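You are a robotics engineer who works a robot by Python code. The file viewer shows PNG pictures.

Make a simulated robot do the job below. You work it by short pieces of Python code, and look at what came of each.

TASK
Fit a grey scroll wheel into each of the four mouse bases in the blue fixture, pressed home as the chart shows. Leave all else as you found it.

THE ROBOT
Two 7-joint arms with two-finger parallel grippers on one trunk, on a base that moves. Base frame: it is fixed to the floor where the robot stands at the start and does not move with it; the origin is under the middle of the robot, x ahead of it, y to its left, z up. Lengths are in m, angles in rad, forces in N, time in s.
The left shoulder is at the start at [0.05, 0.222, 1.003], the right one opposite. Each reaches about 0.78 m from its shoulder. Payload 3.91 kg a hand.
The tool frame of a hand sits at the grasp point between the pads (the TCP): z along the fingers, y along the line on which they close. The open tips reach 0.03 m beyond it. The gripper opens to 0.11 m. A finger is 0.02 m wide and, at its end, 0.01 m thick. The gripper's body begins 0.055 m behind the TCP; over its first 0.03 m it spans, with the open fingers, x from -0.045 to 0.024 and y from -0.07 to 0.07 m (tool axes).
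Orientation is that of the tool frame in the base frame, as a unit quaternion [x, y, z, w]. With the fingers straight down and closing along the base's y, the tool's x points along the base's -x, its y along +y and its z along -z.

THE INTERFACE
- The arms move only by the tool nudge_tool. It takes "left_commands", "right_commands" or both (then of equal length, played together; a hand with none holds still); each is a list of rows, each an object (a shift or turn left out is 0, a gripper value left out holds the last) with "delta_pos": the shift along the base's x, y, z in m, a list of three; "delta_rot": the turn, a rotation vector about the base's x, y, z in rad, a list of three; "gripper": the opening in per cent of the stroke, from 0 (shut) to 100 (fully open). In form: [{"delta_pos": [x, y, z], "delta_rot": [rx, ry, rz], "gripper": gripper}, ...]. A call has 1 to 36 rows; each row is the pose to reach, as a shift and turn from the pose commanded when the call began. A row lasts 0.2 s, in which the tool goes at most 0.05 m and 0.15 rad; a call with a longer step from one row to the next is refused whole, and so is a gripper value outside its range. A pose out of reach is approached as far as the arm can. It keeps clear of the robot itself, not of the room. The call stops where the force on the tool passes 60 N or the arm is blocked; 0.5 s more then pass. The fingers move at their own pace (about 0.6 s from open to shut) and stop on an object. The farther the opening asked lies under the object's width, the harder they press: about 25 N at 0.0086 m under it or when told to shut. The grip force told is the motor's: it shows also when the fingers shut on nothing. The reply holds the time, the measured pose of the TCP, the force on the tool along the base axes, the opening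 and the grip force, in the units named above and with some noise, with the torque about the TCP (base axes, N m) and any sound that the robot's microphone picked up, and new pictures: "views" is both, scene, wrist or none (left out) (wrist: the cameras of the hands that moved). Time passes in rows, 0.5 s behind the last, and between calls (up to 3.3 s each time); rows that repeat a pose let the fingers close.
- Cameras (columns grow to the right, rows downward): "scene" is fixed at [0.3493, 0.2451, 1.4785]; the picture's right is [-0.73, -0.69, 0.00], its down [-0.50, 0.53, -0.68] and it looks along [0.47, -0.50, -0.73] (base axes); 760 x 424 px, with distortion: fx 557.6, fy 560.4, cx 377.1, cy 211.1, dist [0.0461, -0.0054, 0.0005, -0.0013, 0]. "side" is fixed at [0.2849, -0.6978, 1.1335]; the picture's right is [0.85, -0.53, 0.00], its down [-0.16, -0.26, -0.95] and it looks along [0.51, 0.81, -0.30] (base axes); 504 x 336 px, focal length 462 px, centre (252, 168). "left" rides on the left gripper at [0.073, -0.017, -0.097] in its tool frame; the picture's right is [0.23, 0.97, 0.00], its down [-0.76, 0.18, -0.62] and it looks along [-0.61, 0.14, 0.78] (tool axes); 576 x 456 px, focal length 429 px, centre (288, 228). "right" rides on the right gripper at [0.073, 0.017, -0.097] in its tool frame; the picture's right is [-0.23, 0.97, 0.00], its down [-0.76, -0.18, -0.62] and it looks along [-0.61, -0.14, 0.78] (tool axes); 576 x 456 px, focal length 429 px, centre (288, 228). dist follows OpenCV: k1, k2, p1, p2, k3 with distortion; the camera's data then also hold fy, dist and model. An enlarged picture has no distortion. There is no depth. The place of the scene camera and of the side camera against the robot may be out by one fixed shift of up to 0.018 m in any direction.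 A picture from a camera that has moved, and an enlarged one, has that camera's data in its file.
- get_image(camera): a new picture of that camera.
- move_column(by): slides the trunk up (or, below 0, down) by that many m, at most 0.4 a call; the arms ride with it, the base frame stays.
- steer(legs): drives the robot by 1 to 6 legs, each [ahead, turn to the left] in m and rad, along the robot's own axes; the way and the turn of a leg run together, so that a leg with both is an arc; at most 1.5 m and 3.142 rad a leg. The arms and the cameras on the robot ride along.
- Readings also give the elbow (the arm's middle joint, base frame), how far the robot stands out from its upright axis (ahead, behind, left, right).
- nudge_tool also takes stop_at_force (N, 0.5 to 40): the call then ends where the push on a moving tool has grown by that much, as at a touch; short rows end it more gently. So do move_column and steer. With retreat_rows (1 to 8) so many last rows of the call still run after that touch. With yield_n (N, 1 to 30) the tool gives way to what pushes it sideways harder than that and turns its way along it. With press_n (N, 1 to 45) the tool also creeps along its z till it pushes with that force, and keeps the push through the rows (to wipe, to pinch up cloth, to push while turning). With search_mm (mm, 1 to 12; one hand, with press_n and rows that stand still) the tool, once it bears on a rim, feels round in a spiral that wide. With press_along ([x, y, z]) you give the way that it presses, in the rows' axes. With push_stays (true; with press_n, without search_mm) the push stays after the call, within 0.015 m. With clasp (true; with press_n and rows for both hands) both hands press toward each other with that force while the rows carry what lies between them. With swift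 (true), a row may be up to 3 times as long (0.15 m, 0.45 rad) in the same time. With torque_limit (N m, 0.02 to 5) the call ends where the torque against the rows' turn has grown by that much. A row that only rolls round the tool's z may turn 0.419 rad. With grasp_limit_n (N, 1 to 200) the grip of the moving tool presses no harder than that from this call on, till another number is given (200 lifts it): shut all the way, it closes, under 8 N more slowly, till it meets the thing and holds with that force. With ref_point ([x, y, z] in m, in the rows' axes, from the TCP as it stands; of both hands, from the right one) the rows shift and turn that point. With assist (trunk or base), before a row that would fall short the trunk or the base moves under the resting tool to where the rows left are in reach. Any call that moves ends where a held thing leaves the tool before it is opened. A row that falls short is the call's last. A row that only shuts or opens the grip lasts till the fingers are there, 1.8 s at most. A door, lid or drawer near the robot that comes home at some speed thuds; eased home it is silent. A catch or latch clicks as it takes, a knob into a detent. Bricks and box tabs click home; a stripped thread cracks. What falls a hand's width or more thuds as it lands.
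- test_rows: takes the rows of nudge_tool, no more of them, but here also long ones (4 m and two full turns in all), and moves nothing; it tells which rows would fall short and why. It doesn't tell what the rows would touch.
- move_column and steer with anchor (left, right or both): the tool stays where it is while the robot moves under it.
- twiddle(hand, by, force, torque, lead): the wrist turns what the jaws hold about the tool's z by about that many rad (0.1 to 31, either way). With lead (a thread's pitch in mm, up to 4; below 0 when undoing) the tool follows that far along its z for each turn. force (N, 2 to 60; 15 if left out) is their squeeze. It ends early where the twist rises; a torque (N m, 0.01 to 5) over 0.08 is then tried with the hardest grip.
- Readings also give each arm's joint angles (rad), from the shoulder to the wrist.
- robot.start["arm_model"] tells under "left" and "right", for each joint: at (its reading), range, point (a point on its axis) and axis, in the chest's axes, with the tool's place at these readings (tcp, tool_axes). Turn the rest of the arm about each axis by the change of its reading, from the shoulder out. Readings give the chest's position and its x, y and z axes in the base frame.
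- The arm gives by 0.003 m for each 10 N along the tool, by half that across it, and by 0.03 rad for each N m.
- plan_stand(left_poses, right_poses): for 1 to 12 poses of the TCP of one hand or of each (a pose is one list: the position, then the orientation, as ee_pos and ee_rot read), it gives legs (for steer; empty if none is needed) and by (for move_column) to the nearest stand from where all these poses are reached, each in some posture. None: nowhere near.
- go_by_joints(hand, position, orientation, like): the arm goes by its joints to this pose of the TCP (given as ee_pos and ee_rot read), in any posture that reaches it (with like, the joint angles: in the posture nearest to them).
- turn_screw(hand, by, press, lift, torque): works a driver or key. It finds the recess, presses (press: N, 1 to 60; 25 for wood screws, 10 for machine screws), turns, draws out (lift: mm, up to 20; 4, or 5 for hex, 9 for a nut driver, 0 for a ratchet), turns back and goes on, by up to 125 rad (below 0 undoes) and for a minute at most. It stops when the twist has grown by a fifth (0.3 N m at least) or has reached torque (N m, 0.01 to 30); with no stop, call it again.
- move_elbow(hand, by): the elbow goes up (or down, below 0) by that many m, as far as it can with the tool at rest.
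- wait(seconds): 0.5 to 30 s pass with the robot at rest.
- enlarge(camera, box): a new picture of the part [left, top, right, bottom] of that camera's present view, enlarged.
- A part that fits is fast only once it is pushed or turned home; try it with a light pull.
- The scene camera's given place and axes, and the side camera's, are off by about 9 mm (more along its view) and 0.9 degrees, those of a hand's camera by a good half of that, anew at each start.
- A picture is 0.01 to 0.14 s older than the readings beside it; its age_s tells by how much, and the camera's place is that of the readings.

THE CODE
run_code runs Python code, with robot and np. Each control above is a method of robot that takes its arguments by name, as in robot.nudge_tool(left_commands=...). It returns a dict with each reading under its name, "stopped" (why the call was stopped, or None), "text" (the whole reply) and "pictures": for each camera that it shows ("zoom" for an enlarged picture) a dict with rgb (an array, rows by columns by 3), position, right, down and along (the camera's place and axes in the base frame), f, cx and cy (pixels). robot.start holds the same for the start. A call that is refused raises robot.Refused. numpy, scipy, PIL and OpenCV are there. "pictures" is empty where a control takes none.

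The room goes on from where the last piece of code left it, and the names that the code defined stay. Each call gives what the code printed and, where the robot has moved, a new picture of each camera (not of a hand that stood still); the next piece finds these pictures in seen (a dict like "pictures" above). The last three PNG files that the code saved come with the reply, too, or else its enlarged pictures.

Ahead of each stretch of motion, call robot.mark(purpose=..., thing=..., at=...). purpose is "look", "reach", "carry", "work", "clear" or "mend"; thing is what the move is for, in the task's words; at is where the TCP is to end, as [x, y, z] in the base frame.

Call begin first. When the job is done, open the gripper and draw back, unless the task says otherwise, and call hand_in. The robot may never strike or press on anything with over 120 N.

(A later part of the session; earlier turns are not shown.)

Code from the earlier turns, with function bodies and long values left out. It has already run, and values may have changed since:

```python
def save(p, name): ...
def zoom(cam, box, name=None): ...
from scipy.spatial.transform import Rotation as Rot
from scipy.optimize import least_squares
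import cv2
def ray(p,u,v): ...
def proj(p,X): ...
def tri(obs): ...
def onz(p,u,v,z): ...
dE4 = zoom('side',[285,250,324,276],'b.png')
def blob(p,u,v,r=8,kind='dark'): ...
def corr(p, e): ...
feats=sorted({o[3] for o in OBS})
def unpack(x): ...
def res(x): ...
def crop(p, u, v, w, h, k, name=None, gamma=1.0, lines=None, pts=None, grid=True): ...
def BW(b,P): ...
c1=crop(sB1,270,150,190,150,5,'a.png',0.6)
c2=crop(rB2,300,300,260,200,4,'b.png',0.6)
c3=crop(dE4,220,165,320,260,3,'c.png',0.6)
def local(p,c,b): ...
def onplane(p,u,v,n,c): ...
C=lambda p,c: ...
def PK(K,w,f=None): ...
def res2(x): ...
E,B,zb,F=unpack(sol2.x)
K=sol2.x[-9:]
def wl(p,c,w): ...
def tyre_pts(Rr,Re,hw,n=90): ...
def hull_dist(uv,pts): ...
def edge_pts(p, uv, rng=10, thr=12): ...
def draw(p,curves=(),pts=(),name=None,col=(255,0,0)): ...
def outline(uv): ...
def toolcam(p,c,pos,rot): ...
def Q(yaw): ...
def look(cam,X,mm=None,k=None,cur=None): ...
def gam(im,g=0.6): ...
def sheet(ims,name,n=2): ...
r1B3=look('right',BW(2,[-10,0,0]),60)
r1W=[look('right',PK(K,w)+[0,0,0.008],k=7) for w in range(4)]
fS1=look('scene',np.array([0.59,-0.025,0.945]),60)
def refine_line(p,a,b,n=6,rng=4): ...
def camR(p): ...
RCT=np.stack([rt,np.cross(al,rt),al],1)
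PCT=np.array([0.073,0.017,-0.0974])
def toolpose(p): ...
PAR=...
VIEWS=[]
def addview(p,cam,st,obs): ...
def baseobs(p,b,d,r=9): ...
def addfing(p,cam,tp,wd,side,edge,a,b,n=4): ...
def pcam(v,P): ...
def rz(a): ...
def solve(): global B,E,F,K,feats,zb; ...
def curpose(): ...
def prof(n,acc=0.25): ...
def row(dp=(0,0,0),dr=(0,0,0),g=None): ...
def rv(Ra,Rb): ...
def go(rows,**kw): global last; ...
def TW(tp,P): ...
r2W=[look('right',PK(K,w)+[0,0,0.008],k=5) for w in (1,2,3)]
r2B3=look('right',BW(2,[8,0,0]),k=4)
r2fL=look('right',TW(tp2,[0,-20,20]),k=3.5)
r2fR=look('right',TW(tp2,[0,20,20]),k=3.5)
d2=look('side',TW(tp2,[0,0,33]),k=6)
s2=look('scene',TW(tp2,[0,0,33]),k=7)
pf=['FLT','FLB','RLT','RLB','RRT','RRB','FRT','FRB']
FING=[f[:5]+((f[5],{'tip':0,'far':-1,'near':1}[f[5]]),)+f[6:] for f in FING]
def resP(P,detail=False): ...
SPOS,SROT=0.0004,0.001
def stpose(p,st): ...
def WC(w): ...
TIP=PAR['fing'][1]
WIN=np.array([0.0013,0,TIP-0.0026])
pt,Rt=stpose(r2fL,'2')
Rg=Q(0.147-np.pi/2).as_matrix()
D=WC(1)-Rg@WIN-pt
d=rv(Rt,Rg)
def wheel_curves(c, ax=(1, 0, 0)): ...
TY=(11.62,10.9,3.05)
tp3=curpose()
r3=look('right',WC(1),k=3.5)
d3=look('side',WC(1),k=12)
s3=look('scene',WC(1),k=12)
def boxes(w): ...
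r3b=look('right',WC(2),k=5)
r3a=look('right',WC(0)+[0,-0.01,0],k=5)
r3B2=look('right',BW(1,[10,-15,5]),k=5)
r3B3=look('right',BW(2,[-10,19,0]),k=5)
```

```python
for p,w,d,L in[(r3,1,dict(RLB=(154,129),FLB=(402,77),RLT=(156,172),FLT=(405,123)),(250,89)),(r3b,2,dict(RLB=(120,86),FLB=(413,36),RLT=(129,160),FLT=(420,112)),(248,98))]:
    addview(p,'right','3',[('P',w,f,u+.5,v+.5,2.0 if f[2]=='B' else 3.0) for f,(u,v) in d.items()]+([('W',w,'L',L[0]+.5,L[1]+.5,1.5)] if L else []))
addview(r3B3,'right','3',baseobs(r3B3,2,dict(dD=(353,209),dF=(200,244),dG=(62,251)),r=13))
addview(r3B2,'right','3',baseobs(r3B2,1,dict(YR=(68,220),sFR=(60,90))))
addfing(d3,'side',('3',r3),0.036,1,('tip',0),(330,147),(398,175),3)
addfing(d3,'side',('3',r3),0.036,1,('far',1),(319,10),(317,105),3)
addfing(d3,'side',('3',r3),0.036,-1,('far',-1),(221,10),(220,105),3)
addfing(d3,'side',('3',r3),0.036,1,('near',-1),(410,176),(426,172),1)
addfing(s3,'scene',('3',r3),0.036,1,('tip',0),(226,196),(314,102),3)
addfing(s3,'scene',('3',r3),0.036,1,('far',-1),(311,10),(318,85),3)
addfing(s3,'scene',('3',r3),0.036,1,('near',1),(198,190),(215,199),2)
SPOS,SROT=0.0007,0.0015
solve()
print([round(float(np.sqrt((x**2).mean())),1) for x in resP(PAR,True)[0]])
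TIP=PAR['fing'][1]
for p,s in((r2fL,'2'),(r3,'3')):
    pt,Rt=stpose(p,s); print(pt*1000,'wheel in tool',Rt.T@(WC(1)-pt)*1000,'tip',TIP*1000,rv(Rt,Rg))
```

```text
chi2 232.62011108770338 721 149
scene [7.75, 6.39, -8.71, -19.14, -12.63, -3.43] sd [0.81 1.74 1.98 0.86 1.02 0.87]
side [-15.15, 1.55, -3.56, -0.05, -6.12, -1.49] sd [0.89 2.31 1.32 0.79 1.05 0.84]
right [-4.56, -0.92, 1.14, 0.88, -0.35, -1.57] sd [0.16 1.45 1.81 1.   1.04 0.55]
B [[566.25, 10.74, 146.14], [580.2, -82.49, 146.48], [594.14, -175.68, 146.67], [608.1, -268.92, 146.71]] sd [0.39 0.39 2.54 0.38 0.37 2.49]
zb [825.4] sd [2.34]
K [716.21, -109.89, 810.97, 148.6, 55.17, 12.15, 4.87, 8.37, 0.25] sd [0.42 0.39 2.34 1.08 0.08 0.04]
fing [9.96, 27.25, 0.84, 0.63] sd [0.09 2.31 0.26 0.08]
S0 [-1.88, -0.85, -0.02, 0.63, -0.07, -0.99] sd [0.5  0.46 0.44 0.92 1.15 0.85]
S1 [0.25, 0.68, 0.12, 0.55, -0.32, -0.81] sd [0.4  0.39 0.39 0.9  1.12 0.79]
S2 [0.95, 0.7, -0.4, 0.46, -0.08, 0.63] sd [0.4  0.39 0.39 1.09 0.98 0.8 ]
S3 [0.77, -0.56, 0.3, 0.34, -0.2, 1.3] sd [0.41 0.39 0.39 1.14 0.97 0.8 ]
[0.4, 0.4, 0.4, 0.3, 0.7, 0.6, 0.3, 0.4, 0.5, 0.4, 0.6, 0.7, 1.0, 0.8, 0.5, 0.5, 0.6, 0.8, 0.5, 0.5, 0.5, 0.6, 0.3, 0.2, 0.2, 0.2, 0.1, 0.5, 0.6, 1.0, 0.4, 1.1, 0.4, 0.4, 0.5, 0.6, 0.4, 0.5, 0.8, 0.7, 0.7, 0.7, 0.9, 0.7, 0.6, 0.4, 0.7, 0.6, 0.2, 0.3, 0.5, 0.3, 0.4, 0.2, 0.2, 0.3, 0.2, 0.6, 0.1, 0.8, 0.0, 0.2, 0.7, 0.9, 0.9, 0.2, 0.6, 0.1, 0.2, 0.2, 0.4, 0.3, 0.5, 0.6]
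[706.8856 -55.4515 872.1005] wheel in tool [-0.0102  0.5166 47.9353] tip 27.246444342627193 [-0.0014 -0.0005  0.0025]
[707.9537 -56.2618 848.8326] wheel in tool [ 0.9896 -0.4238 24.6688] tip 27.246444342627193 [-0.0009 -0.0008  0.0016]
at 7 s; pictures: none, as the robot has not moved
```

```python
D=Rt@np.array([-0.0002,-0.0004,0])
go([row(D,g=24),row(D,g=0)])
r4=look('right',WC(1),k=3.5); d4=look('side',WC(1),k=12); s4=look('scene',WC(1),k=12)
sheet([gam(p['rgb']) for p in(r4,d4,s4)],'a.png')
```

```text
clock: 8.0
right_ee_pos: [0.7074, -0.0573, 0.8486]
right_ee_rot: [0.653, 0.757, 0.001, -0.002]
right_ft_force: [0.0, 0.3, 0.4]
right_wrist_torque: [0.0, -0.01, 0.03]
right_gripper_width: 0.0219
right_gripper_force: 25.1
right_joint angles: [1.665, 0.534, -1.599, 1.417, 1.649, -1.602, 2.454]
right_elbow: [0.5431, -0.2905, 1.0269]
right joints allow a turn about the tool's z of: [0.524, -5.411]
chest position: [0.1787, 0.013, 1.0038]
stopped None | cam-derived [706.0699 -55.6744 848.2385]
at 8 s; pictures: scene, right, side, a.png
```

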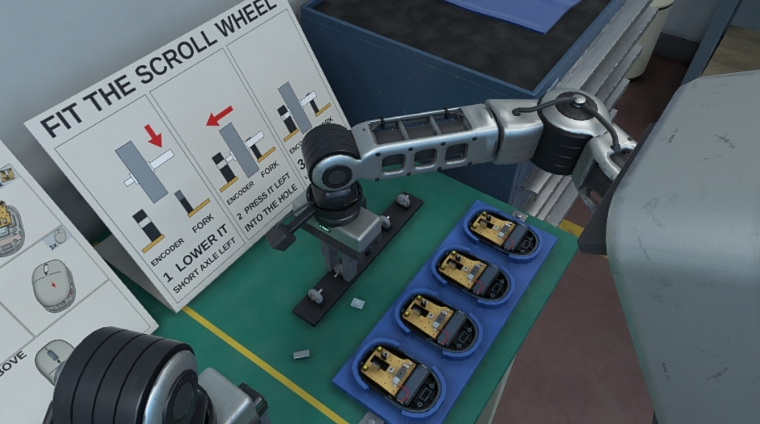

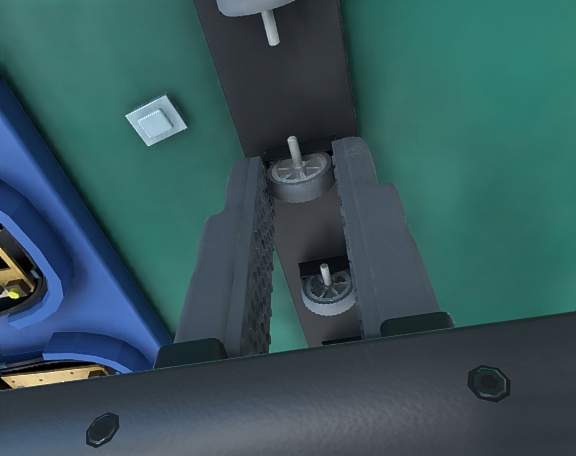

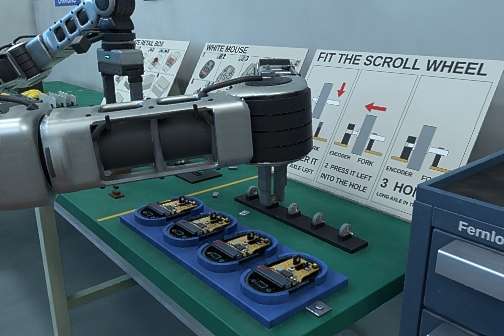

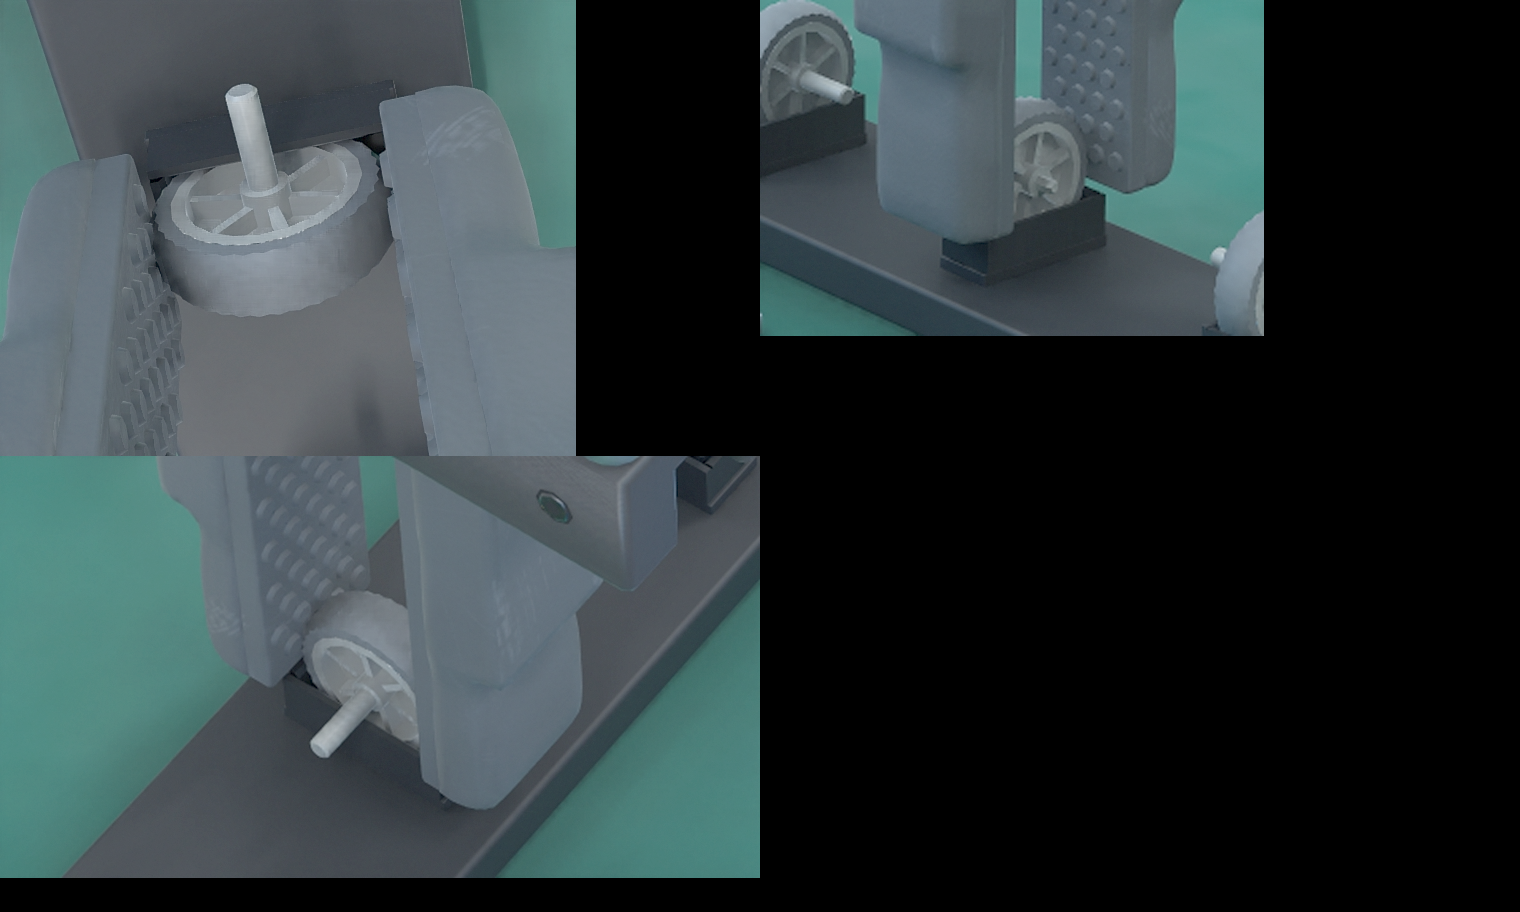

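```python
TILT=np.radians(3)
def RB(b): return rz(B[b,2])@Rot.from_rotvec([0,TILT,0]).as_matrix()@Q(np.pi/2).as_matrix()
pt,Rt=stpose(r3,'3'); pt=pt+D
WIN=np.array([0.0012,0,0.02467])
b=1
tgt=BW(b,[0.1,-3.1,24])-RB(b)@WIN
dyaw=np.pi+(B[b,2]-0.147)
rest=rv(rz(dyaw)@Rt,RB(b))
robot.mark(purpose='carry',thing='grey scroll wheel',at=[float(v) for v in BW(b,[0.1,-3.1,7.4])-RB(b)@WIN])
Dv=tgt-pt
rows=[row([0,0,0.004]),row([0,0,0.012])]
for i,s in enumerate(prof(27,0.2)):
    z=0.012+(0.05-0.012)*min(1,np.sin(min(1,(i+1)/6)*np.pi/2))+(Dv[2]-0.05)*max(0,(s-0.7)/0.3)
    v=(Rot.from_rotvec(rest*s)*Rot.from_rotvec([0,0,dyaw*s])).as_rotvec()
    if v[2]<0: n=np.linalg.norm(v); v=-v/n*(2*np.pi-n)
    rows.append(row([Dv[0]*s,Dv[1]*s,z],v))
print(Dv,rest,max(np.linalg.norm(np.array(a['delta_rot'])-b_['delta_rot']) for a,b_ in zip(rows,rows[1:])))
t=robot.test_rows(right_commands=rows)['text'];print(t)
if 'every row' in t: go(rows)
```

```text
[-0.1257 -0.0276  0.0252] [-0.0067  0.0526  0.0016] 0.14017567386946303
every row is in reach
clock: 14.3
right_ee_pos: [0.5805, -0.0834, 0.873]
right_ee_rot: [0.759, -0.651, -0.017, 0.021]
right_ft_force: [0.4, -0.1, 0.4]
right_wrist_torque: [0.01, 0.02, 0.02]
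right_gripper_width: 0.0219
right_gripper_force: 24.7
right_joint angles: [1.621, 0.768, -1.428, 1.976, 1.726, -1.74, -0.353]
right_elbow: [0.5146, -0.3561, 1.0188]
right joints allow a turn about the tool's z of: [3.316, -2.618]
chest position: [0.1787, 0.013, 1.0043]
stopped None | cam-derived [580.9875 -84.2333 872.8497]
at 14 s; pictures: scene, right, side
```

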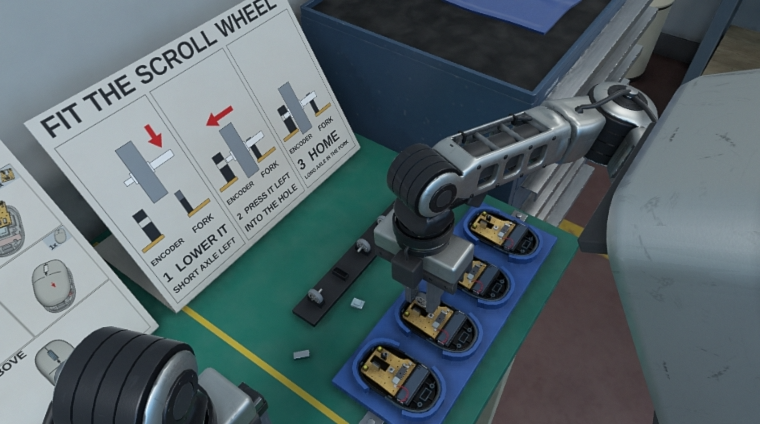

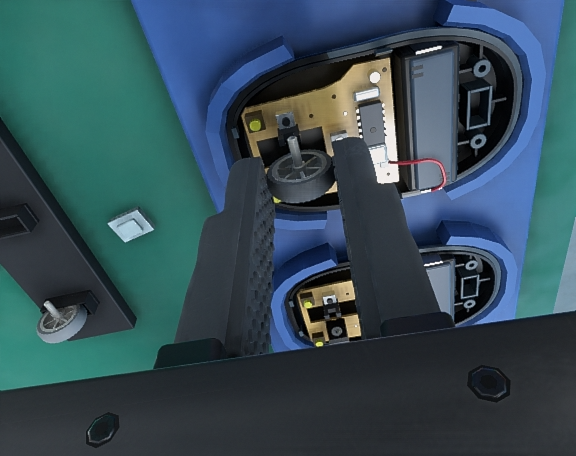

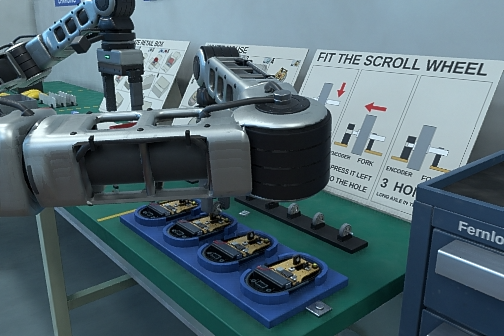

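```python
def shots(b):
    cur=robot.get_image(camera='right')['pictures']['right']; tp=toolpose(cur)
    o=dict(tp=tp)
    o['w']=zoom('right',[252,130,348,206])
    o['f']=look('right',BW(b,[3,-8,3]),k=4.5,cur=cur)
    o['r']=look('right',BW(b,[-25,-3,0]),k=3,cur=cur)
    if b>0: o['n']=look('right',BW(b-1,[2,0,3]),k=6,cur=cur)
    o['s']=look('scene',BW(b,[0,0,13]),k=13); o['d']=look('side',BW(b,[0,0,13]),k=12)
    return o
H5=shots(1); r5W=look('right',WC(0),k=6)
def withpts(p,c,b): return draw(dict(rgb=gam(p['rgb'],0.7)),pts=[proj(C(p,c),BW(b,F[f]*1000)) for f in feats])
sheet([withpts(H5['f'],'right',1),withpts(H5['r'],'right',1),withpts(H5['n'],'right',0),gam(r5W['rgb'])],'a.png')
sheet([draw(dict(rgb=gam(H5[k]['rgb'])),[outline(proj(C(H5[k],c),TW(H5['tp'],x))) for x in wheel_curves(WIN*1000)]) for k,c in(('w','right'),('d','side'),('s','scene'))],'b.png')
```

```text
at 14 s; pictures: a.png, b.png
```

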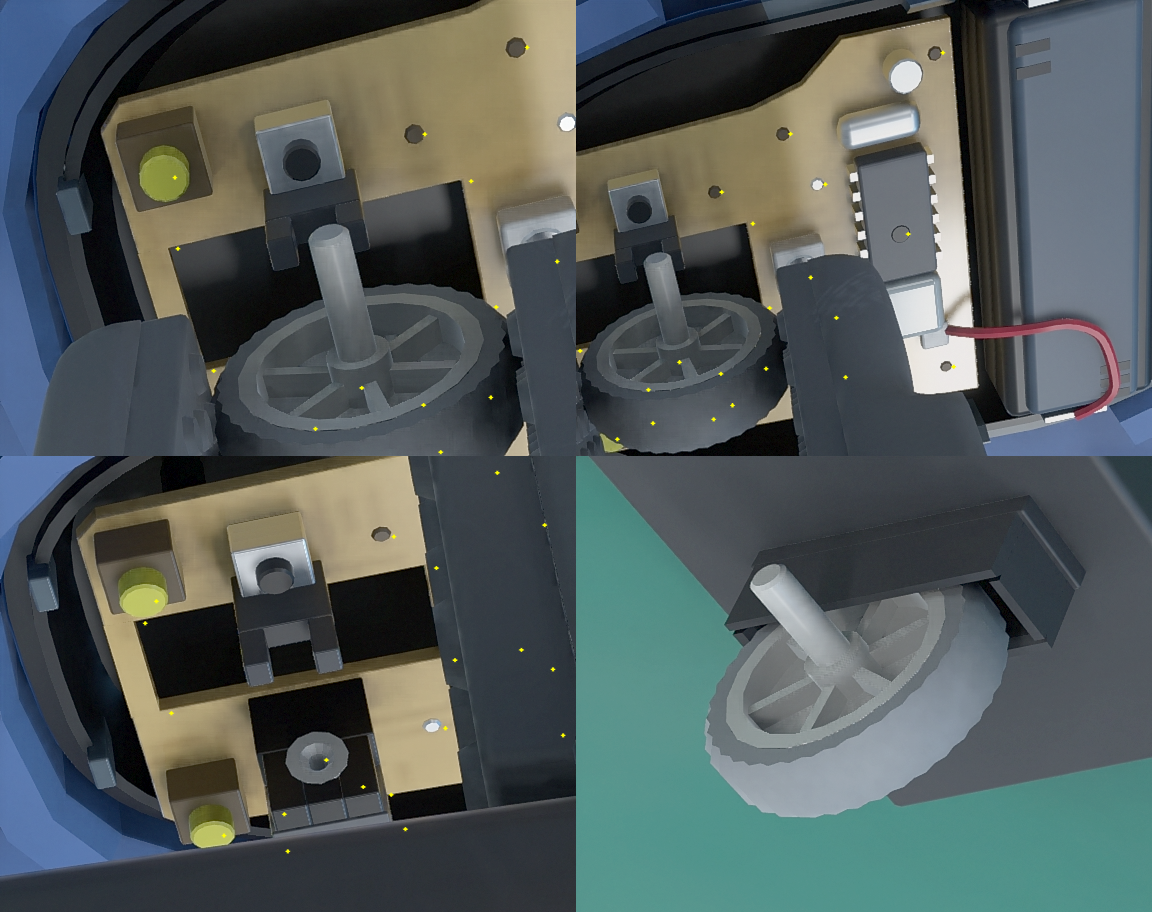

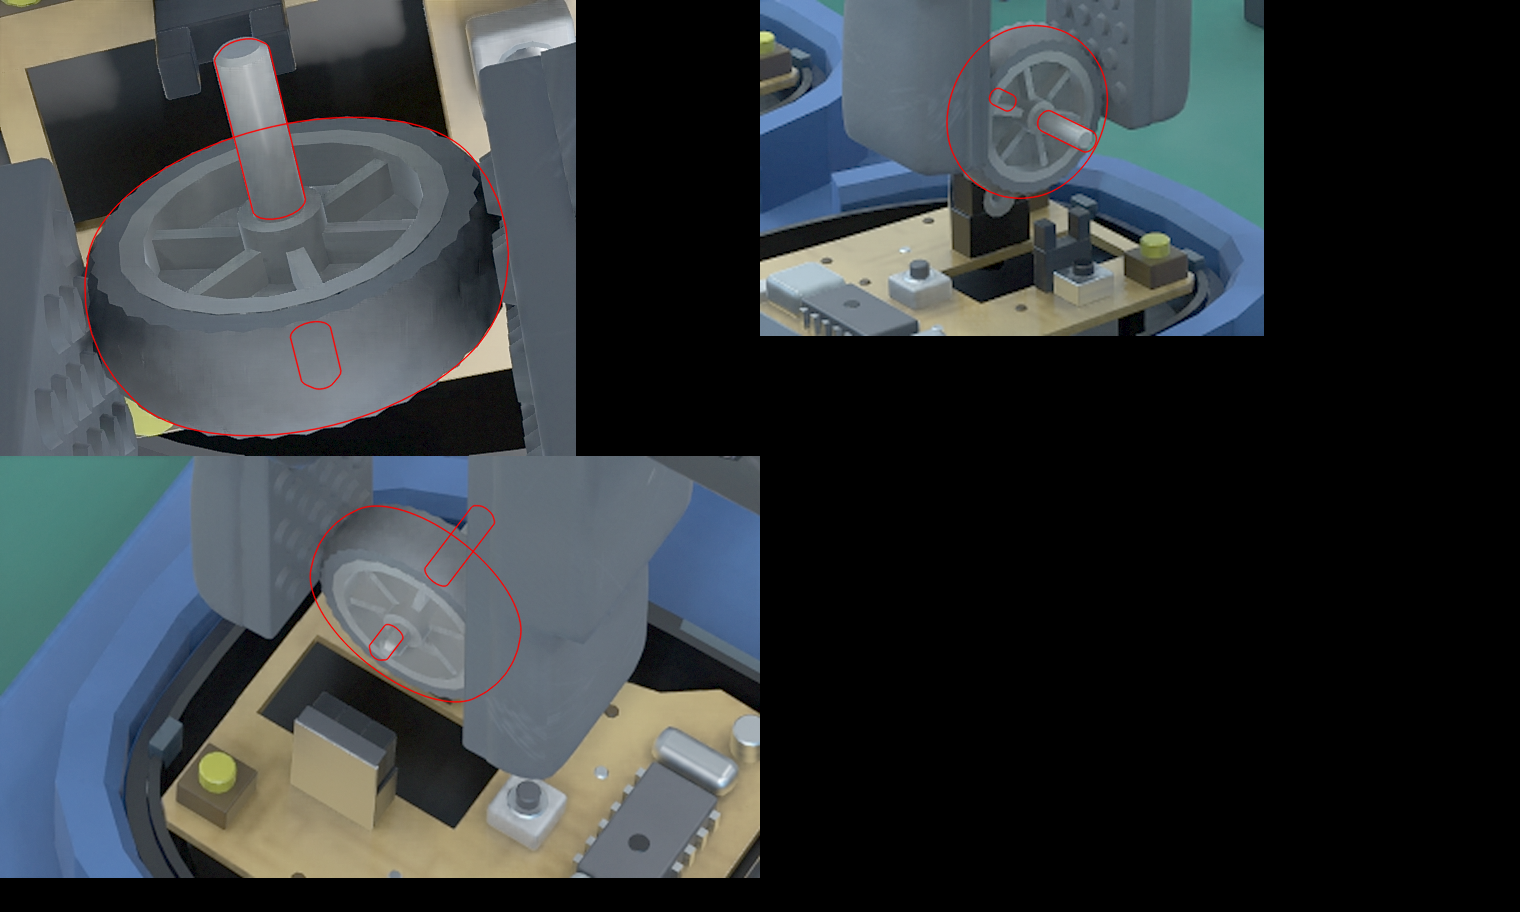

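```python
for n,(x,y) in dict(kRrl=(-3.6,-7.9),kRrr=(-3.6,-10.3),kRfl=(-1.8,-7.9),kFrl=(2,-7.9),kFrr=(2,-10.3),kFfl=(3.8,-7.9)).items(): PAR['F'+n]=np.array([x,y,9.45])/1000
for p,c,b_,s,d in[(c1,'scene',0,4,dict(kRrl=(697,207),kRrr=(735,155),kRfl=(657,181),kFrl=(572,123),kFrr=(610,75),kFfl=(533,98))),
 (c2,'right',1,3,dict(kRrl=(355,533),kRrr=(277,552),kRfl=(362,570),kFrl=(381,641),kFrr=(305,660),kFfl=(388,680))),
 (c3,'side',3,3,dict(kRrl=(525,390),kRrr=(581,417),kRfl=(563,371),kFrl=(643,334),kFrr=(698,362),kFfl=(680,316)))]:
    addview(p,c,'0',[('B',b_,f,u,v,s) for f,(u,v) in d.items()])
addview(H5['f'],'right','5',baseobs(H5['f'],1,dict(dA=(414,134),dB=(516,47),YR=(164,178),sFR=(168,248),sRR=(461,180),kFfl=(273,270),kFrl=(299,264)),r=15))
addview(H5['r'],'right','5',baseobs(H5['r'],1,dict(dA=(138,191),dB=(207,133),dC=(359,52),wR=(241,184),IC=(324,234),dG=(370,366),sRR=(170,223)),r=11))
addview(H5['n'],'right','5',baseobs(H5['n'],0,dict(dA=(381,78),wL=(432,270),YR=(143,143),YL=(213,378),EH=(317,301),sFR=(134,164),sFL=(160,254),eTR=(381,337),eTF=(274,356),kFrr=(269,207),kFrl=(273,224),kFfl=(249,228),kRrr=(339,195),kRrl=(343,212),kRfl=(319,216)),r=14))
addview(r5W,'right','5',[('P',0,f,u+.5,v+.5,3.0) for f,(u,v) in dict(RRB=(452,39),FRB=(185,94),RLB=(510,116),RLT=(477,190),FRT=(149,171)).items()]+[('W',0,'L',192.5,119.5,1.5)])
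solve()
print([round(float(np.sqrt((x**2).mean())),1) for x in resP(PAR,True)[0]])
for f in feats: print(f,F[f]*1000)
def wcam(p):
    e=E['right']; q=dict(p); q['position']=(PCT+RCT@e[:3])*1000; q['right'],q['down'],q['along']=(RCT@Rot.from_rotvec(e[3:]).as_matrix()).T; return q
def toB(b,X): return (X-np.r_[B[b,:2],zb])@rz(B[b,2])*1000
pt3,Rt3=stpose(r3,'3'); print('wheel in tool at grasp',Rt3.T@(WC(1)-pt3)*1000)
pt,Rt=stpose(H5['f'],'5')
print('rot err',rz(B[1,2]).T@rv(Rt,RB(1)))
def wB(p,tp,b):
    q=wcam(p); q['position']=toB(b,TW(tp,q['position']))
    for k in('right','down','along'): q[k]=rz(B[b,2]).T@tp[1]@q[k]
    return q
X,e=tri([(wB(H5['w'],(pt,Rt),1),241.5,53),(local(H5['d'],'side',1),326,139.5)]); print('long tip in base',X,e,'in tool',Rt.T@(BW(1,X)-pt)*1000)
```

```text
chi2 268.8524115734987 833 173
scene [7.47, 6.69, -8.34, -19.07, -12.42, -3.38] sd [0.7  1.71 1.93 0.81 0.89 0.83]
side [-15.07, 2.06, -3.33, 0.11, -6.1, -1.56] sd [0.82 2.26 1.26 0.65 1.   0.71]
right [-4.6, -1.1, 1.39, 1.0, -0.08, -1.55] sd [0.14 1.43 1.79 0.83 0.88 0.53]
B [[566.37, 10.77, 147.77], [580.29, -82.46, 148.11], [594.22, -175.68, 148.23], [608.18, -268.93, 148.16]] sd [0.34 0.35 2.11 0.33 0.33 2.14]
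zb [824.94] sd [2.31]
K [716.34, -109.87, 810.54, 148.52, 55.18, 12.15, 4.86, 8.38, 0.25] sd [0.38 0.34 2.31 1.02 0.08 0.04]
fing [9.96, 27.56, 0.83, 0.64] sd [0.09 2.28 0.26 0.08]
S0 [-1.81, -0.85, -0.14, 0.57, -0.22, -1.07] sd [0.47 0.43 0.41 0.85 1.11 0.8 ]
S1 [0.43, 0.73, 0.04, 0.44, -0.2, -1.06] sd [0.36 0.35 0.35 0.85 1.06 0.71]
S2 [1.08, 0.73, -0.51, 0.38, -0.12, 0.55] sd [0.38 0.36 0.36 1.04 0.96 0.74]
S3 [0.91, -0.53, 0.19, 0.3, -0.24, 1.26] sd [0.38 0.36 0.36 1.08 0.95 0.74]
S5 [-0.52, -0.11, 0.41, -0.06, 0.58, 0.73] sd [0.36 0.35 0.36 1.05 1.09 0.75]
[0.4, 0.4, 0.4, 0.3, 0.8, 0.7, 0.4, 0.5, 0.5, 0.4, 0.6, 0.7, 1.0, 0.8, 0.5, 0.5, 0.6, 0.8, 0.5, 0.5, 0.5, 0.6, 0.4, 0.1, 0.2, 0.2, 0.1, 0.5, 0.6, 1.0, 0.4, 1.0, 0.5, 0.3, 0.6, 0.6, 0.4, 0.4, 0.8, 0.7, 0.7, 0.7, 0.9, 0.7, 0.6, 0.4, 0.6, 0.6, 0.2, 0.3, 0.4, 0.5, 0.7, 0.4, 0.3, 0.6, 0.3, 0.5, 0.3, 0.3, 0.2, 0.2, 0.3, 0.2, 0.6, 0.1, 0.8, 0.0, 0.2, 0.7, 0.9, 1.0, 0.3, 0.6, 0.1, 0.3, 0.3, 0.4, 0.3, 0.5, 0.6]
CB [-17.2446  -0.8564   4.6342]
EH [0.1424 4.9091 7.5043]
IC [-29.4924  -3.0067   3.56  ]
YL [10.6104 15.5719  5.1156]
YR [ 10.6101 -15.5714   5.1905]
dA [ -8.9313 -12.0429  -0.0007]
dB [-17.9745 -17.0534   0.0008]
dC [-36.0535 -22.083   -0.0001]
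dD [-1.9223 19.055  -0.0008]
dE [-19.9788   8.0195   0.0006]
dF [-19.9854  17.056    0.0004]
dG [-34.0533  19.0597  -0.0001]
wL [-10.026   13.099    0.0364]
wR [-21.0588  -9.9857   0.0326]
sFL [12.6805  4.5798 -0.1577]
sFR [12.6426 -7.1737 -0.2619]
sRR [-11.8957  -7.099   -0.2101]
sRL [-11.948    4.6035  -0.125 ]
pTR [-4.9011  9.7622 12.0548]
pTF [ 5.0169  9.7792 12.102 ]
eTR [-4.5108  5.1107 12.0523]
eTF [ 4.395   5.0691 12.0282]
kRrl [-3.6839 -7.8243  9.4512]
kRrr [ -3.7047 -10.2839   9.587 ]
kRfl [-1.8002 -7.8533  9.4293]
kFrl [ 1.92   -7.903   9.4197]
kFrr [  1.9087 -10.3095   9.5129]
kFfl [ 3.8854 -7.9107  9.3844]
wheel in tool at grasp [ 0.9867 -0.4267 24.9959]
rot err [ 0.0035 -0.0037 -0.004 ]
long tip in base [ -1.4287 -16.6612  23.4871] [0.168, 0.168] in tool [14.6959 -0.1146 24.9115]
at 14 s; pictures: none, as the robot has not moved
```

```python
def find_dots(p,b,names):
    q=C(p,'right'); im=np.asarray(p['rgb']).astype(np.float32); out=[]
    t=np.linspace(0,2*np.pi,32)
    for f in names:
        c=F[f]*1000; uv=proj(q,BW(b,c)); rad=0.8 if f[0]=='d' else 0.7
        ring=proj(q,BW(b,c+np.c_[np.cos(t),np.sin(t),0*t]*rad))-uv; r=np.abs(ring).max(); h=int(r*1.55)+1; s=int(r*3.2)
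        T=np.zeros((2*h+1,2*h+1),np.uint8); cv2.fillPoly(T,[np.round((ring+h)*16).astype(np.int32)],255,cv2.LINE_AA,4)
        g=-(im[...,0]+im[...,1]) if f[0]=='d' else im[...,2]-0.8*im[...,0]
        P=200; g=np.pad(g,P,mode='edge'); u0,v0=int(uv[0]),int(uv[1])
        if not(0<u0<576 and 0<v0<456): continue
        m=cv2.matchTemplate(np.ascontiguousarray(g[v0+P-h-s:v0+P+h+s+1,u0+P-h-s:u0+P+h+s+1]),T.astype(np.float32),cv2.TM_CCOEFF_NORMED)
        i,j=np.unravel_index(m.argmax(),m.shape)
        if m.max()<0.8: continue
        z=blob(p,u0+j-s,v0+i-s,r=h,kind='dark' if f[0]=='d' else 'white')
        if z: out.append((p,b,f,z[0]+.5,z[1]+.5))
    return out
DOTS=['dA','dB','dC','dD','dE','dF','dG','wL','wR']
def locate(H,b,verbose=True):
    ob=find_dots(H['f'],b,DOTS)+find_dots(H['r'],b,DOTS)+(find_dots(H['n'],b-1,DOTS) if 'n' in H else [])
    R0_=camR(H['f'])
    def rr(s):
        pos,Rm=pcam(dict(cam='right',R=R0_,p=H['f'],st='x'),dict(right=E['right'],Sx=s)); r=[]
        for p,bb,f,u,v in ob:
            c=(BW(bb,F[f]*1000)-pos)@Rm; r+=list((c[:2]/c[2]*p['f']+[p['cx']-u,p['cy']-v])/(0.6 if bb==b else 1.0))
        return np.r_[r,s[:3]/0.0015,s[3:]/0.0015]
    s=least_squares(rr,np.zeros(6),x_scale=0.001,loss='soft_l1')
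    Rt=Rot.from_rotvec(s.x[3:]).as_matrix()@R0_@RCT.T; pt=H['f']['position']+s.x[:3]-Rt@PCT
    H['pose']=(pt,Rt)
    if verbose:
        print([(o[1],o[2]) for o in ob],'res',np.round(s.fun,1))
        print('wheel centre in base',toB(b,pt+Rt@WIN),'rot err',rz(B[b,2]).T@rv(Rt,RB(b)))
    return pt,Rt
def overlay(H,name='b.png'):
    ims=[draw(dict(rgb=gam(H['w']['rgb'])),[outline(proj(wcam(H['w']),x)) for x in wheel_curves(WIN*1000)[:2]])]
    for k,c in(('d','side'),('s','scene')):
        ims.append(draw(dict(rgb=gam(H[k]['rgb'])),[outline(proj(C(H[k],c),TW(H['pose'],x))) for x in wheel_curves(WIN*1000)]))
    ims.append(gam(H['f']['rgb']))
    sheet(ims,name)
TIP=PAR['fing'][1]; WIN=np.array([0.0012,-0.00005,0.02495])
locate(H5,1)
pt,Rt=stpose(H5['f'],'5'); print(toB(1,pt+Rt@WIN))
def delta_to(b,pose,c):
    pt,Rt=pose; return BW(b,c)-RB(b)@WIN-pt,rv(Rt,RB(b))
D,d=delta_to(1,(pt,Rt),[0.07,-3.2,13.5]); print(D*1000,d)
go([row(D*[s**0.5,s**0.5,s],d*s**0.5) for s in(0.35,0.75,1)])
H6=shots(1); locate(H6,1); overlay(H6)
```

```text
[(1, 'dA'), (1, 'dB'), (1, 'dA'), (1, 'dB'), (1, 'dC'), (1, 'dG'), (1, 'wR'), (0, 'dA'), (0, 'wL')] res [-0.3 -0.1  0.1  0.2 -0.2 -0.1  0.1  0.  -0.3  0.2  0.1  0.3  0.5 -0.5  0.1  0.   0.2 -0.1 -0.4 -0.1  0.3  0.   0.1  0.6]
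wheel centre in base [-1.5614 -3.1586 23.4139] rot err [ 0.0035 -0.0033 -0.0042]
[-1.549  -3.1659 23.405 ]
[ 1.534   0.1007 -9.8958] [ 0.004  -0.0031 -0.004 ]
clock: 15.1
right_ee_pos: [0.5814, -0.0839, 0.8623]
right_ee_rot: [0.756, -0.654, -0.017, 0.017]
right_ft_force: [0.1, -0.5, 0.2]
right_wrist_torque: [-0.01, 0.0, 0.01]
right_gripper_width: 0.0219
right_gripper_force: 24.8
right_joint angles: [1.6, 0.775, -1.436, 1.984, 1.698, -1.717, -0.347]
right_elbow: [0.5122, -0.3589, 1.0114]
right joints allow a turn about the tool's z of: [3.316, -2.618]
chest position: [0.1787, 0.013, 1.0043]
stopped None | cam-derived [580.7918 -84.7817 863.7534]
[(1, 'dA'), (1, 'dB'), (1, 'wL'), (1, 'dA'), (1, 'dB'), (1, 'dC'), (1, 'dG'), (1, 'wL'), (1, 'wR')] res [-0.5 -0.2  0.1  0.4 -0.5 -0.4 -0.3 -0.   0.   0.4  0.2  0.4  0.3  0.6  0.3 -0.5  0.7 -0.6  0.5  0.4 -0.2 -0.2  0.2 -0.6]
wheel centre in base [-0.0969 -3.0721 13.4945] rot err [-0.0017  0.0052  0.0036]
at 15 s; pictures: scene, right, side, b.png
```

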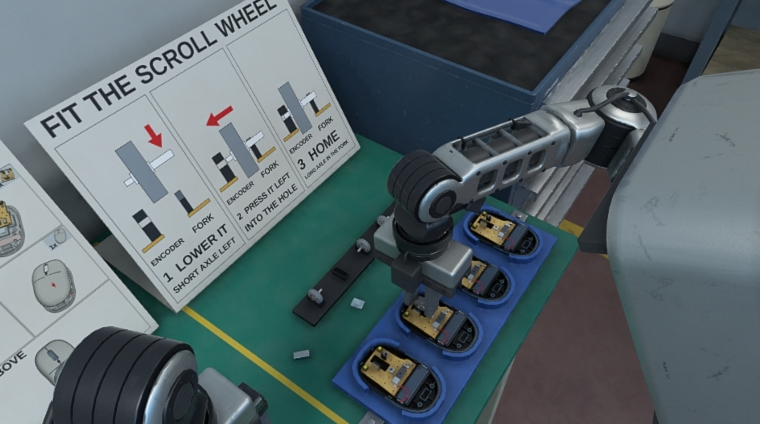

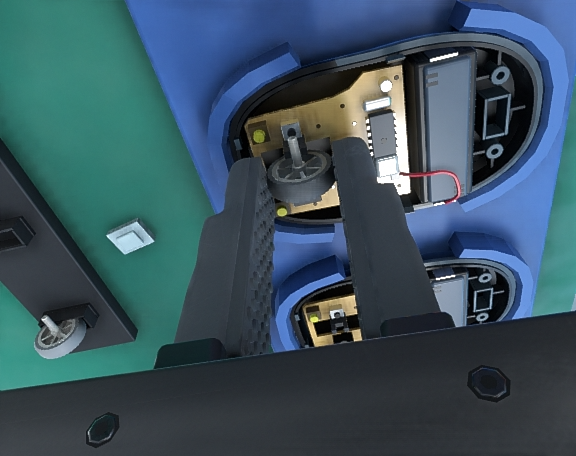

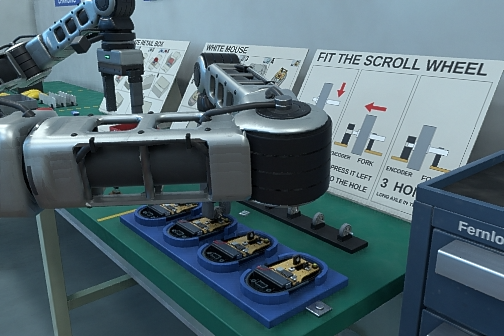

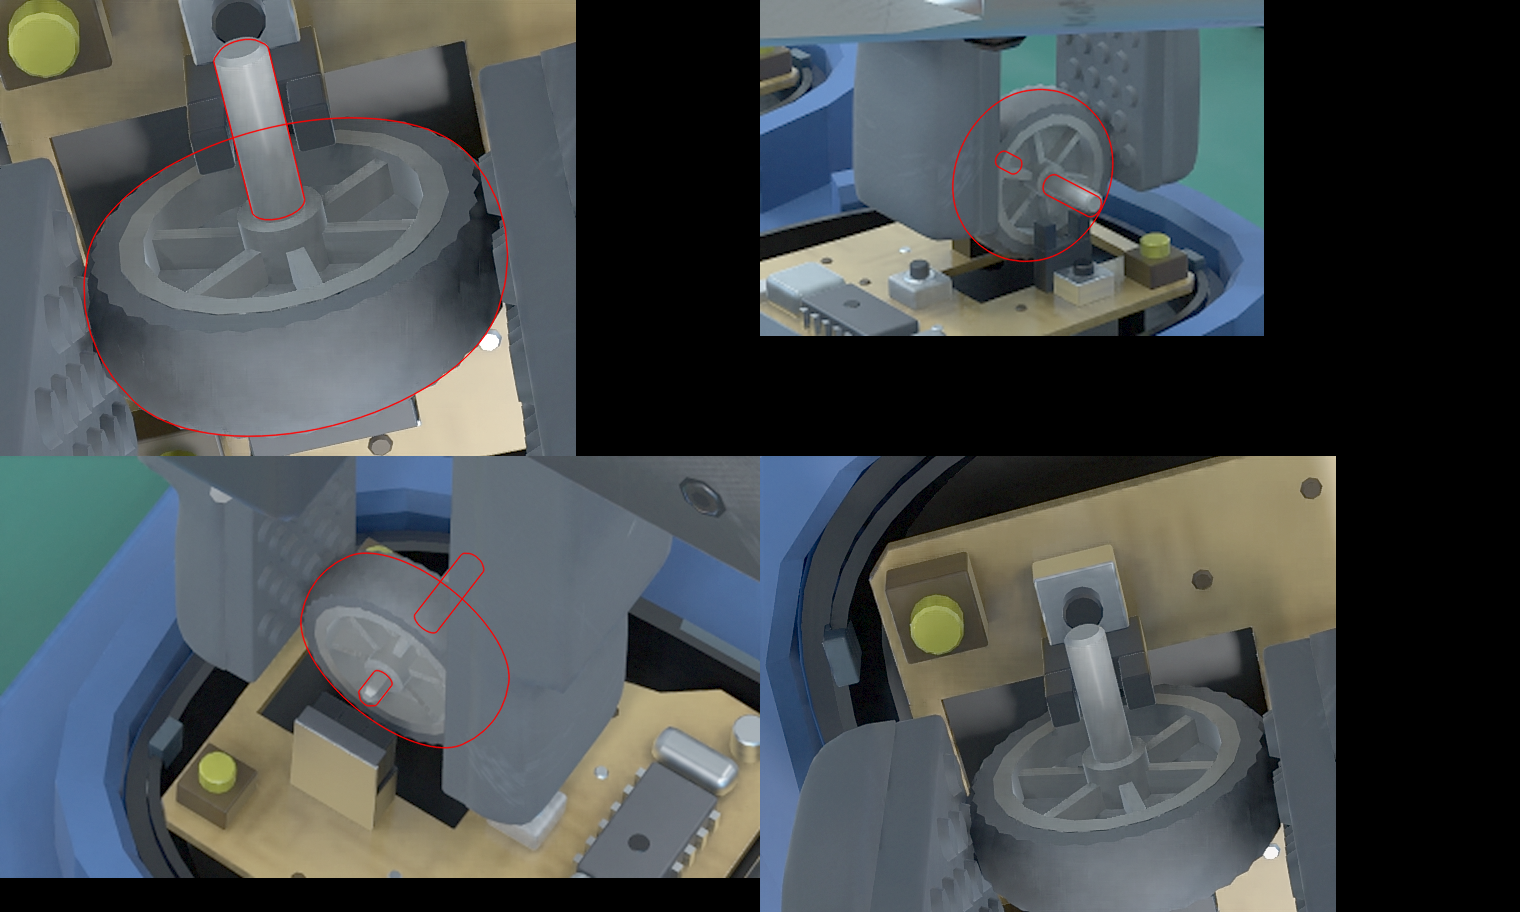

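```python
def shift_to(b,pose,c):
    pt,Rt=pose; return BW(b,c)-(pt+Rt@WIN)
D=shift_to(1,H6['pose'],[0.05,-3.15,7.45]); print(D*1000)
go([row(D*[s**0.5,s**0.5,s]) for s in(0.35,0.7,0.9,1)],stop_at_force=4)
H7=shots(1); locate(H7,1); overlay(H7)
```

```text
[ 0.1567 -0.0554 -6.0445]
clock: 16.2
right_ee_pos: [0.5821, -0.0846, 0.8573]
right_ee_rot: [0.756, -0.654, -0.018, 0.017]
right_ft_force: [1.0, 0.2, -0.4]
right_wrist_torque: [-0.01, 0.01, 0.0]
right_gripper_width: 0.0219
right_gripper_force: 24.9
right_joint angles: [1.587, 0.778, -1.443, 1.986, 1.684, -1.707, -0.351]
right_elbow: [0.5122, -0.3613, 1.0109]
right joints allow a turn about the tool's z of: [3.316, -2.618]
chest position: [0.1787, 0.013, 1.0043]
stopped None | cam-derived [581.972  -84.3319 857.1635]
[(1, 'dA'), (1, 'dB'), (1, 'wL'), (1, 'dA'), (1, 'dB'), (1, 'dC'), (1, 'dG'), (1, 'wL'), (1, 'wR')] res [-0.6  0.1 -0.2  0.5  0.4 -0.4 -0.4 -0.1 -0.   0.4  0.2  0.1  0.6  0.3 -0.  -0.6  0.4 -0.8  0.  -0.3 -0.2 -0.3  0.2  0.5]
wheel centre in base [ 0.1077 -3.6166  6.9289] rot err [-0.0033  0.0039  0.0012]
at 16 s; pictures: scene, right, side, b.png
```

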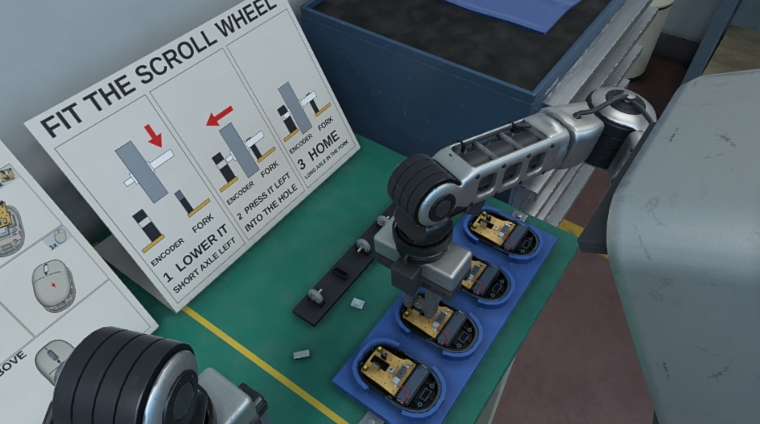

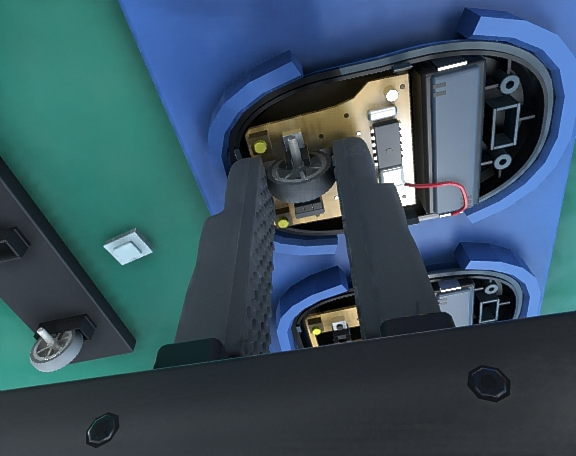

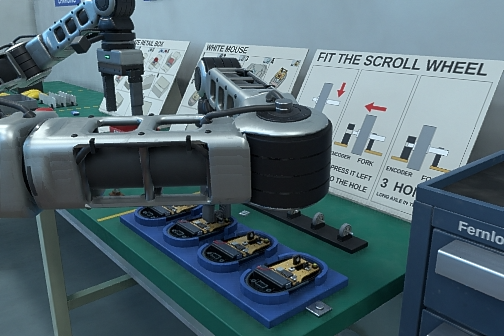

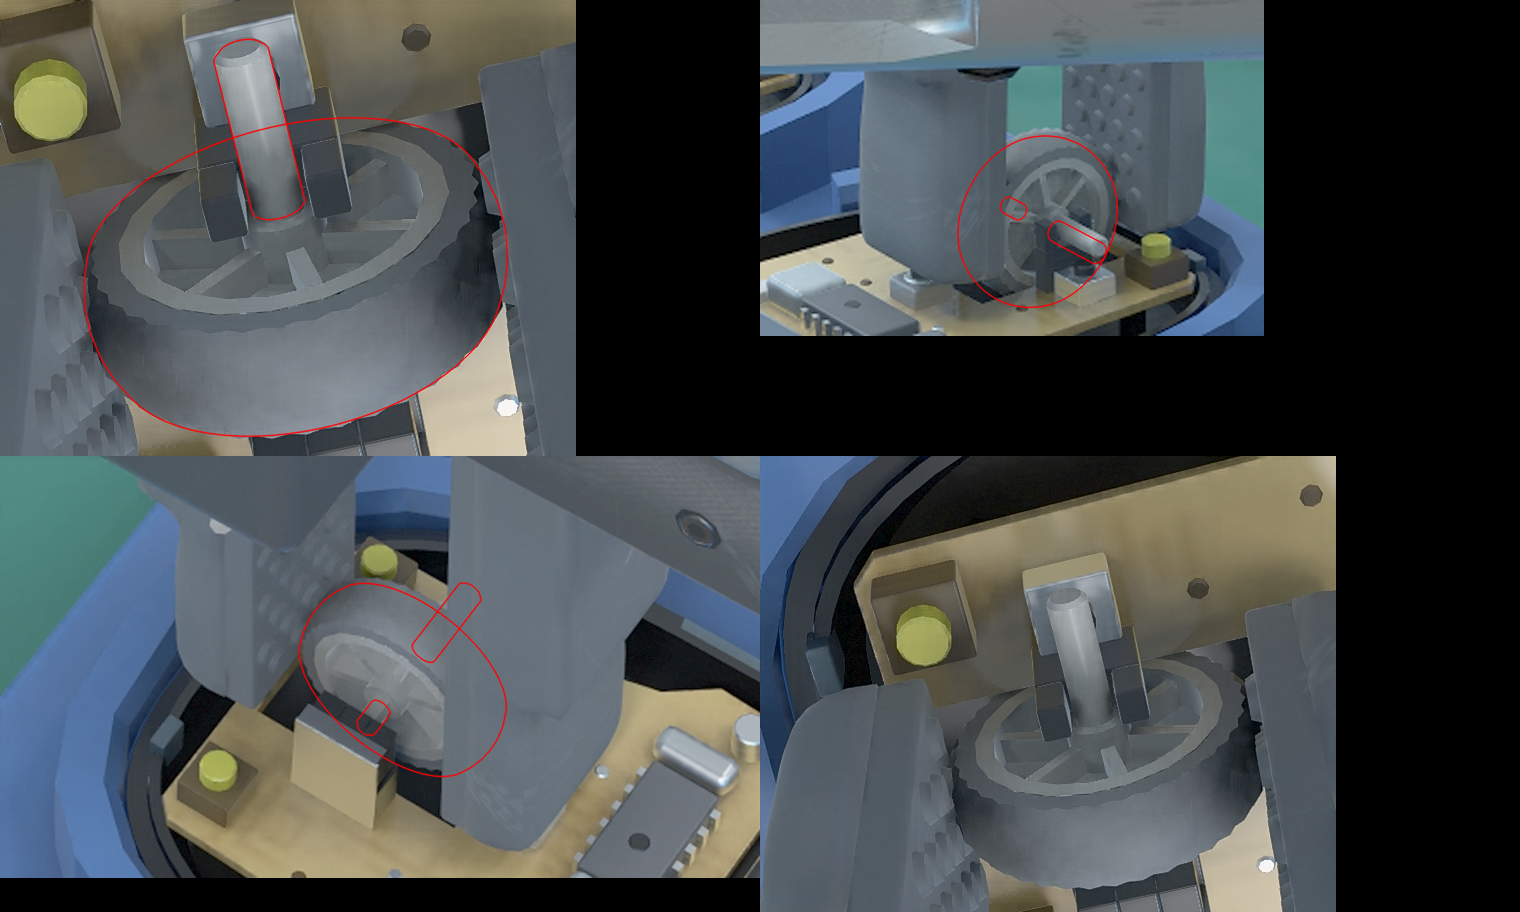

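```python
cs=[crop(H['d'],320,y,130,130,5,None,0.7) for H,y in((H6,230),(H7,245))]
sheet([c['rgb'] for c in cs],'a.png')
for H in(H5,H6,H7):
    print([np.round(blob(H['s'],*uv,r=r_,kind=k_),2) for uv,r_,k_ in(((601,316),13,'white'),((217,314),30,'yellow'))],[np.round(blob(H['d'],*uv,r=r_,kind=k_),2) for uv,r_,k_ in(((67,261),9,'dark'),((395,245),22,'yellow'))],H['s']['cx'],H['d']['cx'])
    print({k:(H[k]['f'],H[k]['cx'],H[k]['cy']) for k in 'wfr'})
print(proj(C(H7['s'],'scene'),BW(1,F['wR']*1000)),proj(C(H7['d'],'side'),BW(1,F['dF']*1000)))
```

```text
[array([600.85, 316.5 ]), array([216.78, 315.57])] [array([ 66.3 , 260.59]), array([394.75, 245.9 ])] -166.2 696.0
{'w': (2573.0, 216.0, 588.0), 'f': (1917.1, 310.4, 634.8), 'r': (1286.5, 69.0, 528.0)}
[array([601.02, 316.43]), array([216.53, 315.81])] [array([ 66.31, 260.63]), array([394.93, 246.12])] -166.2 696.0
{'w': (2573.0, 216.0, 588.0), 'f': (1929.7, 306.0, 581.2), 'r': (1286.5, 54.0, 492.0)}
[array([601.68, 315.5 ]), array([217.14, 314.06])] [array([ 67.48, 260.64]), array([396.04, 246.67])] -166.2 696.0
{'w': (2573.0, 216.0, 588.0), 'f': (1929.7, 288.0, 545.2), 'r': (1286.5, 33.0, 471.0)}
[601.8304 316.6163] [ 67.1033 260.7903]
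at 16 s; pictures: a.png
```

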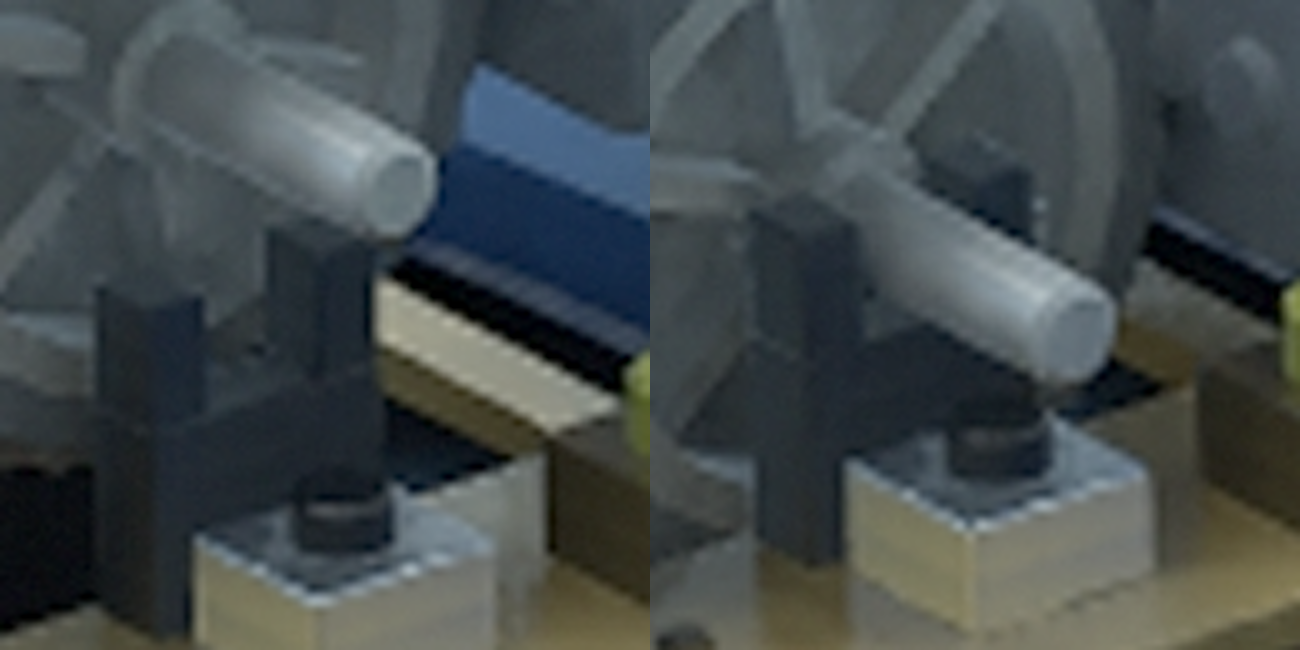

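```python
for H,c,uv in((H6,cs[0],(395,192)),(H7,cs[1],(1073-650,340))):
    X,e=tri([(wB(H['w'],H['pose'],1),241.5,53),(local(c,'side',1),*uv)]); print('long tip in base',X,e)
# hub length from the hand camera: the ring where axle meets hub
q=wcam(H6['w'])
for uv in[(241.5,53),(279,209)]: print(onz(q,*uv,24.95))
q=corr(r1W[1],E['right']); v=[v for v in VIEWS if v['p'] is r1W[1]][0]; q['position'],Rm=pcam(v,PAR); q['right'],q['down'],q['along']=Rm.T
cc=crop(q,320,225,260,120,5,'a.png',0.8)
```

```text
long tip in base [ -0.2149 -16.7079  14.0442] [0.0121, 0.0121]
long tip in base [ -0.0025 -17.4496   7.8591] [0.0078, 0.0078]
[14.5449 -0.0043 24.95  ]
[ 5.1485 -0.0537 24.95  ]
at 16 s; pictures: a.png
```

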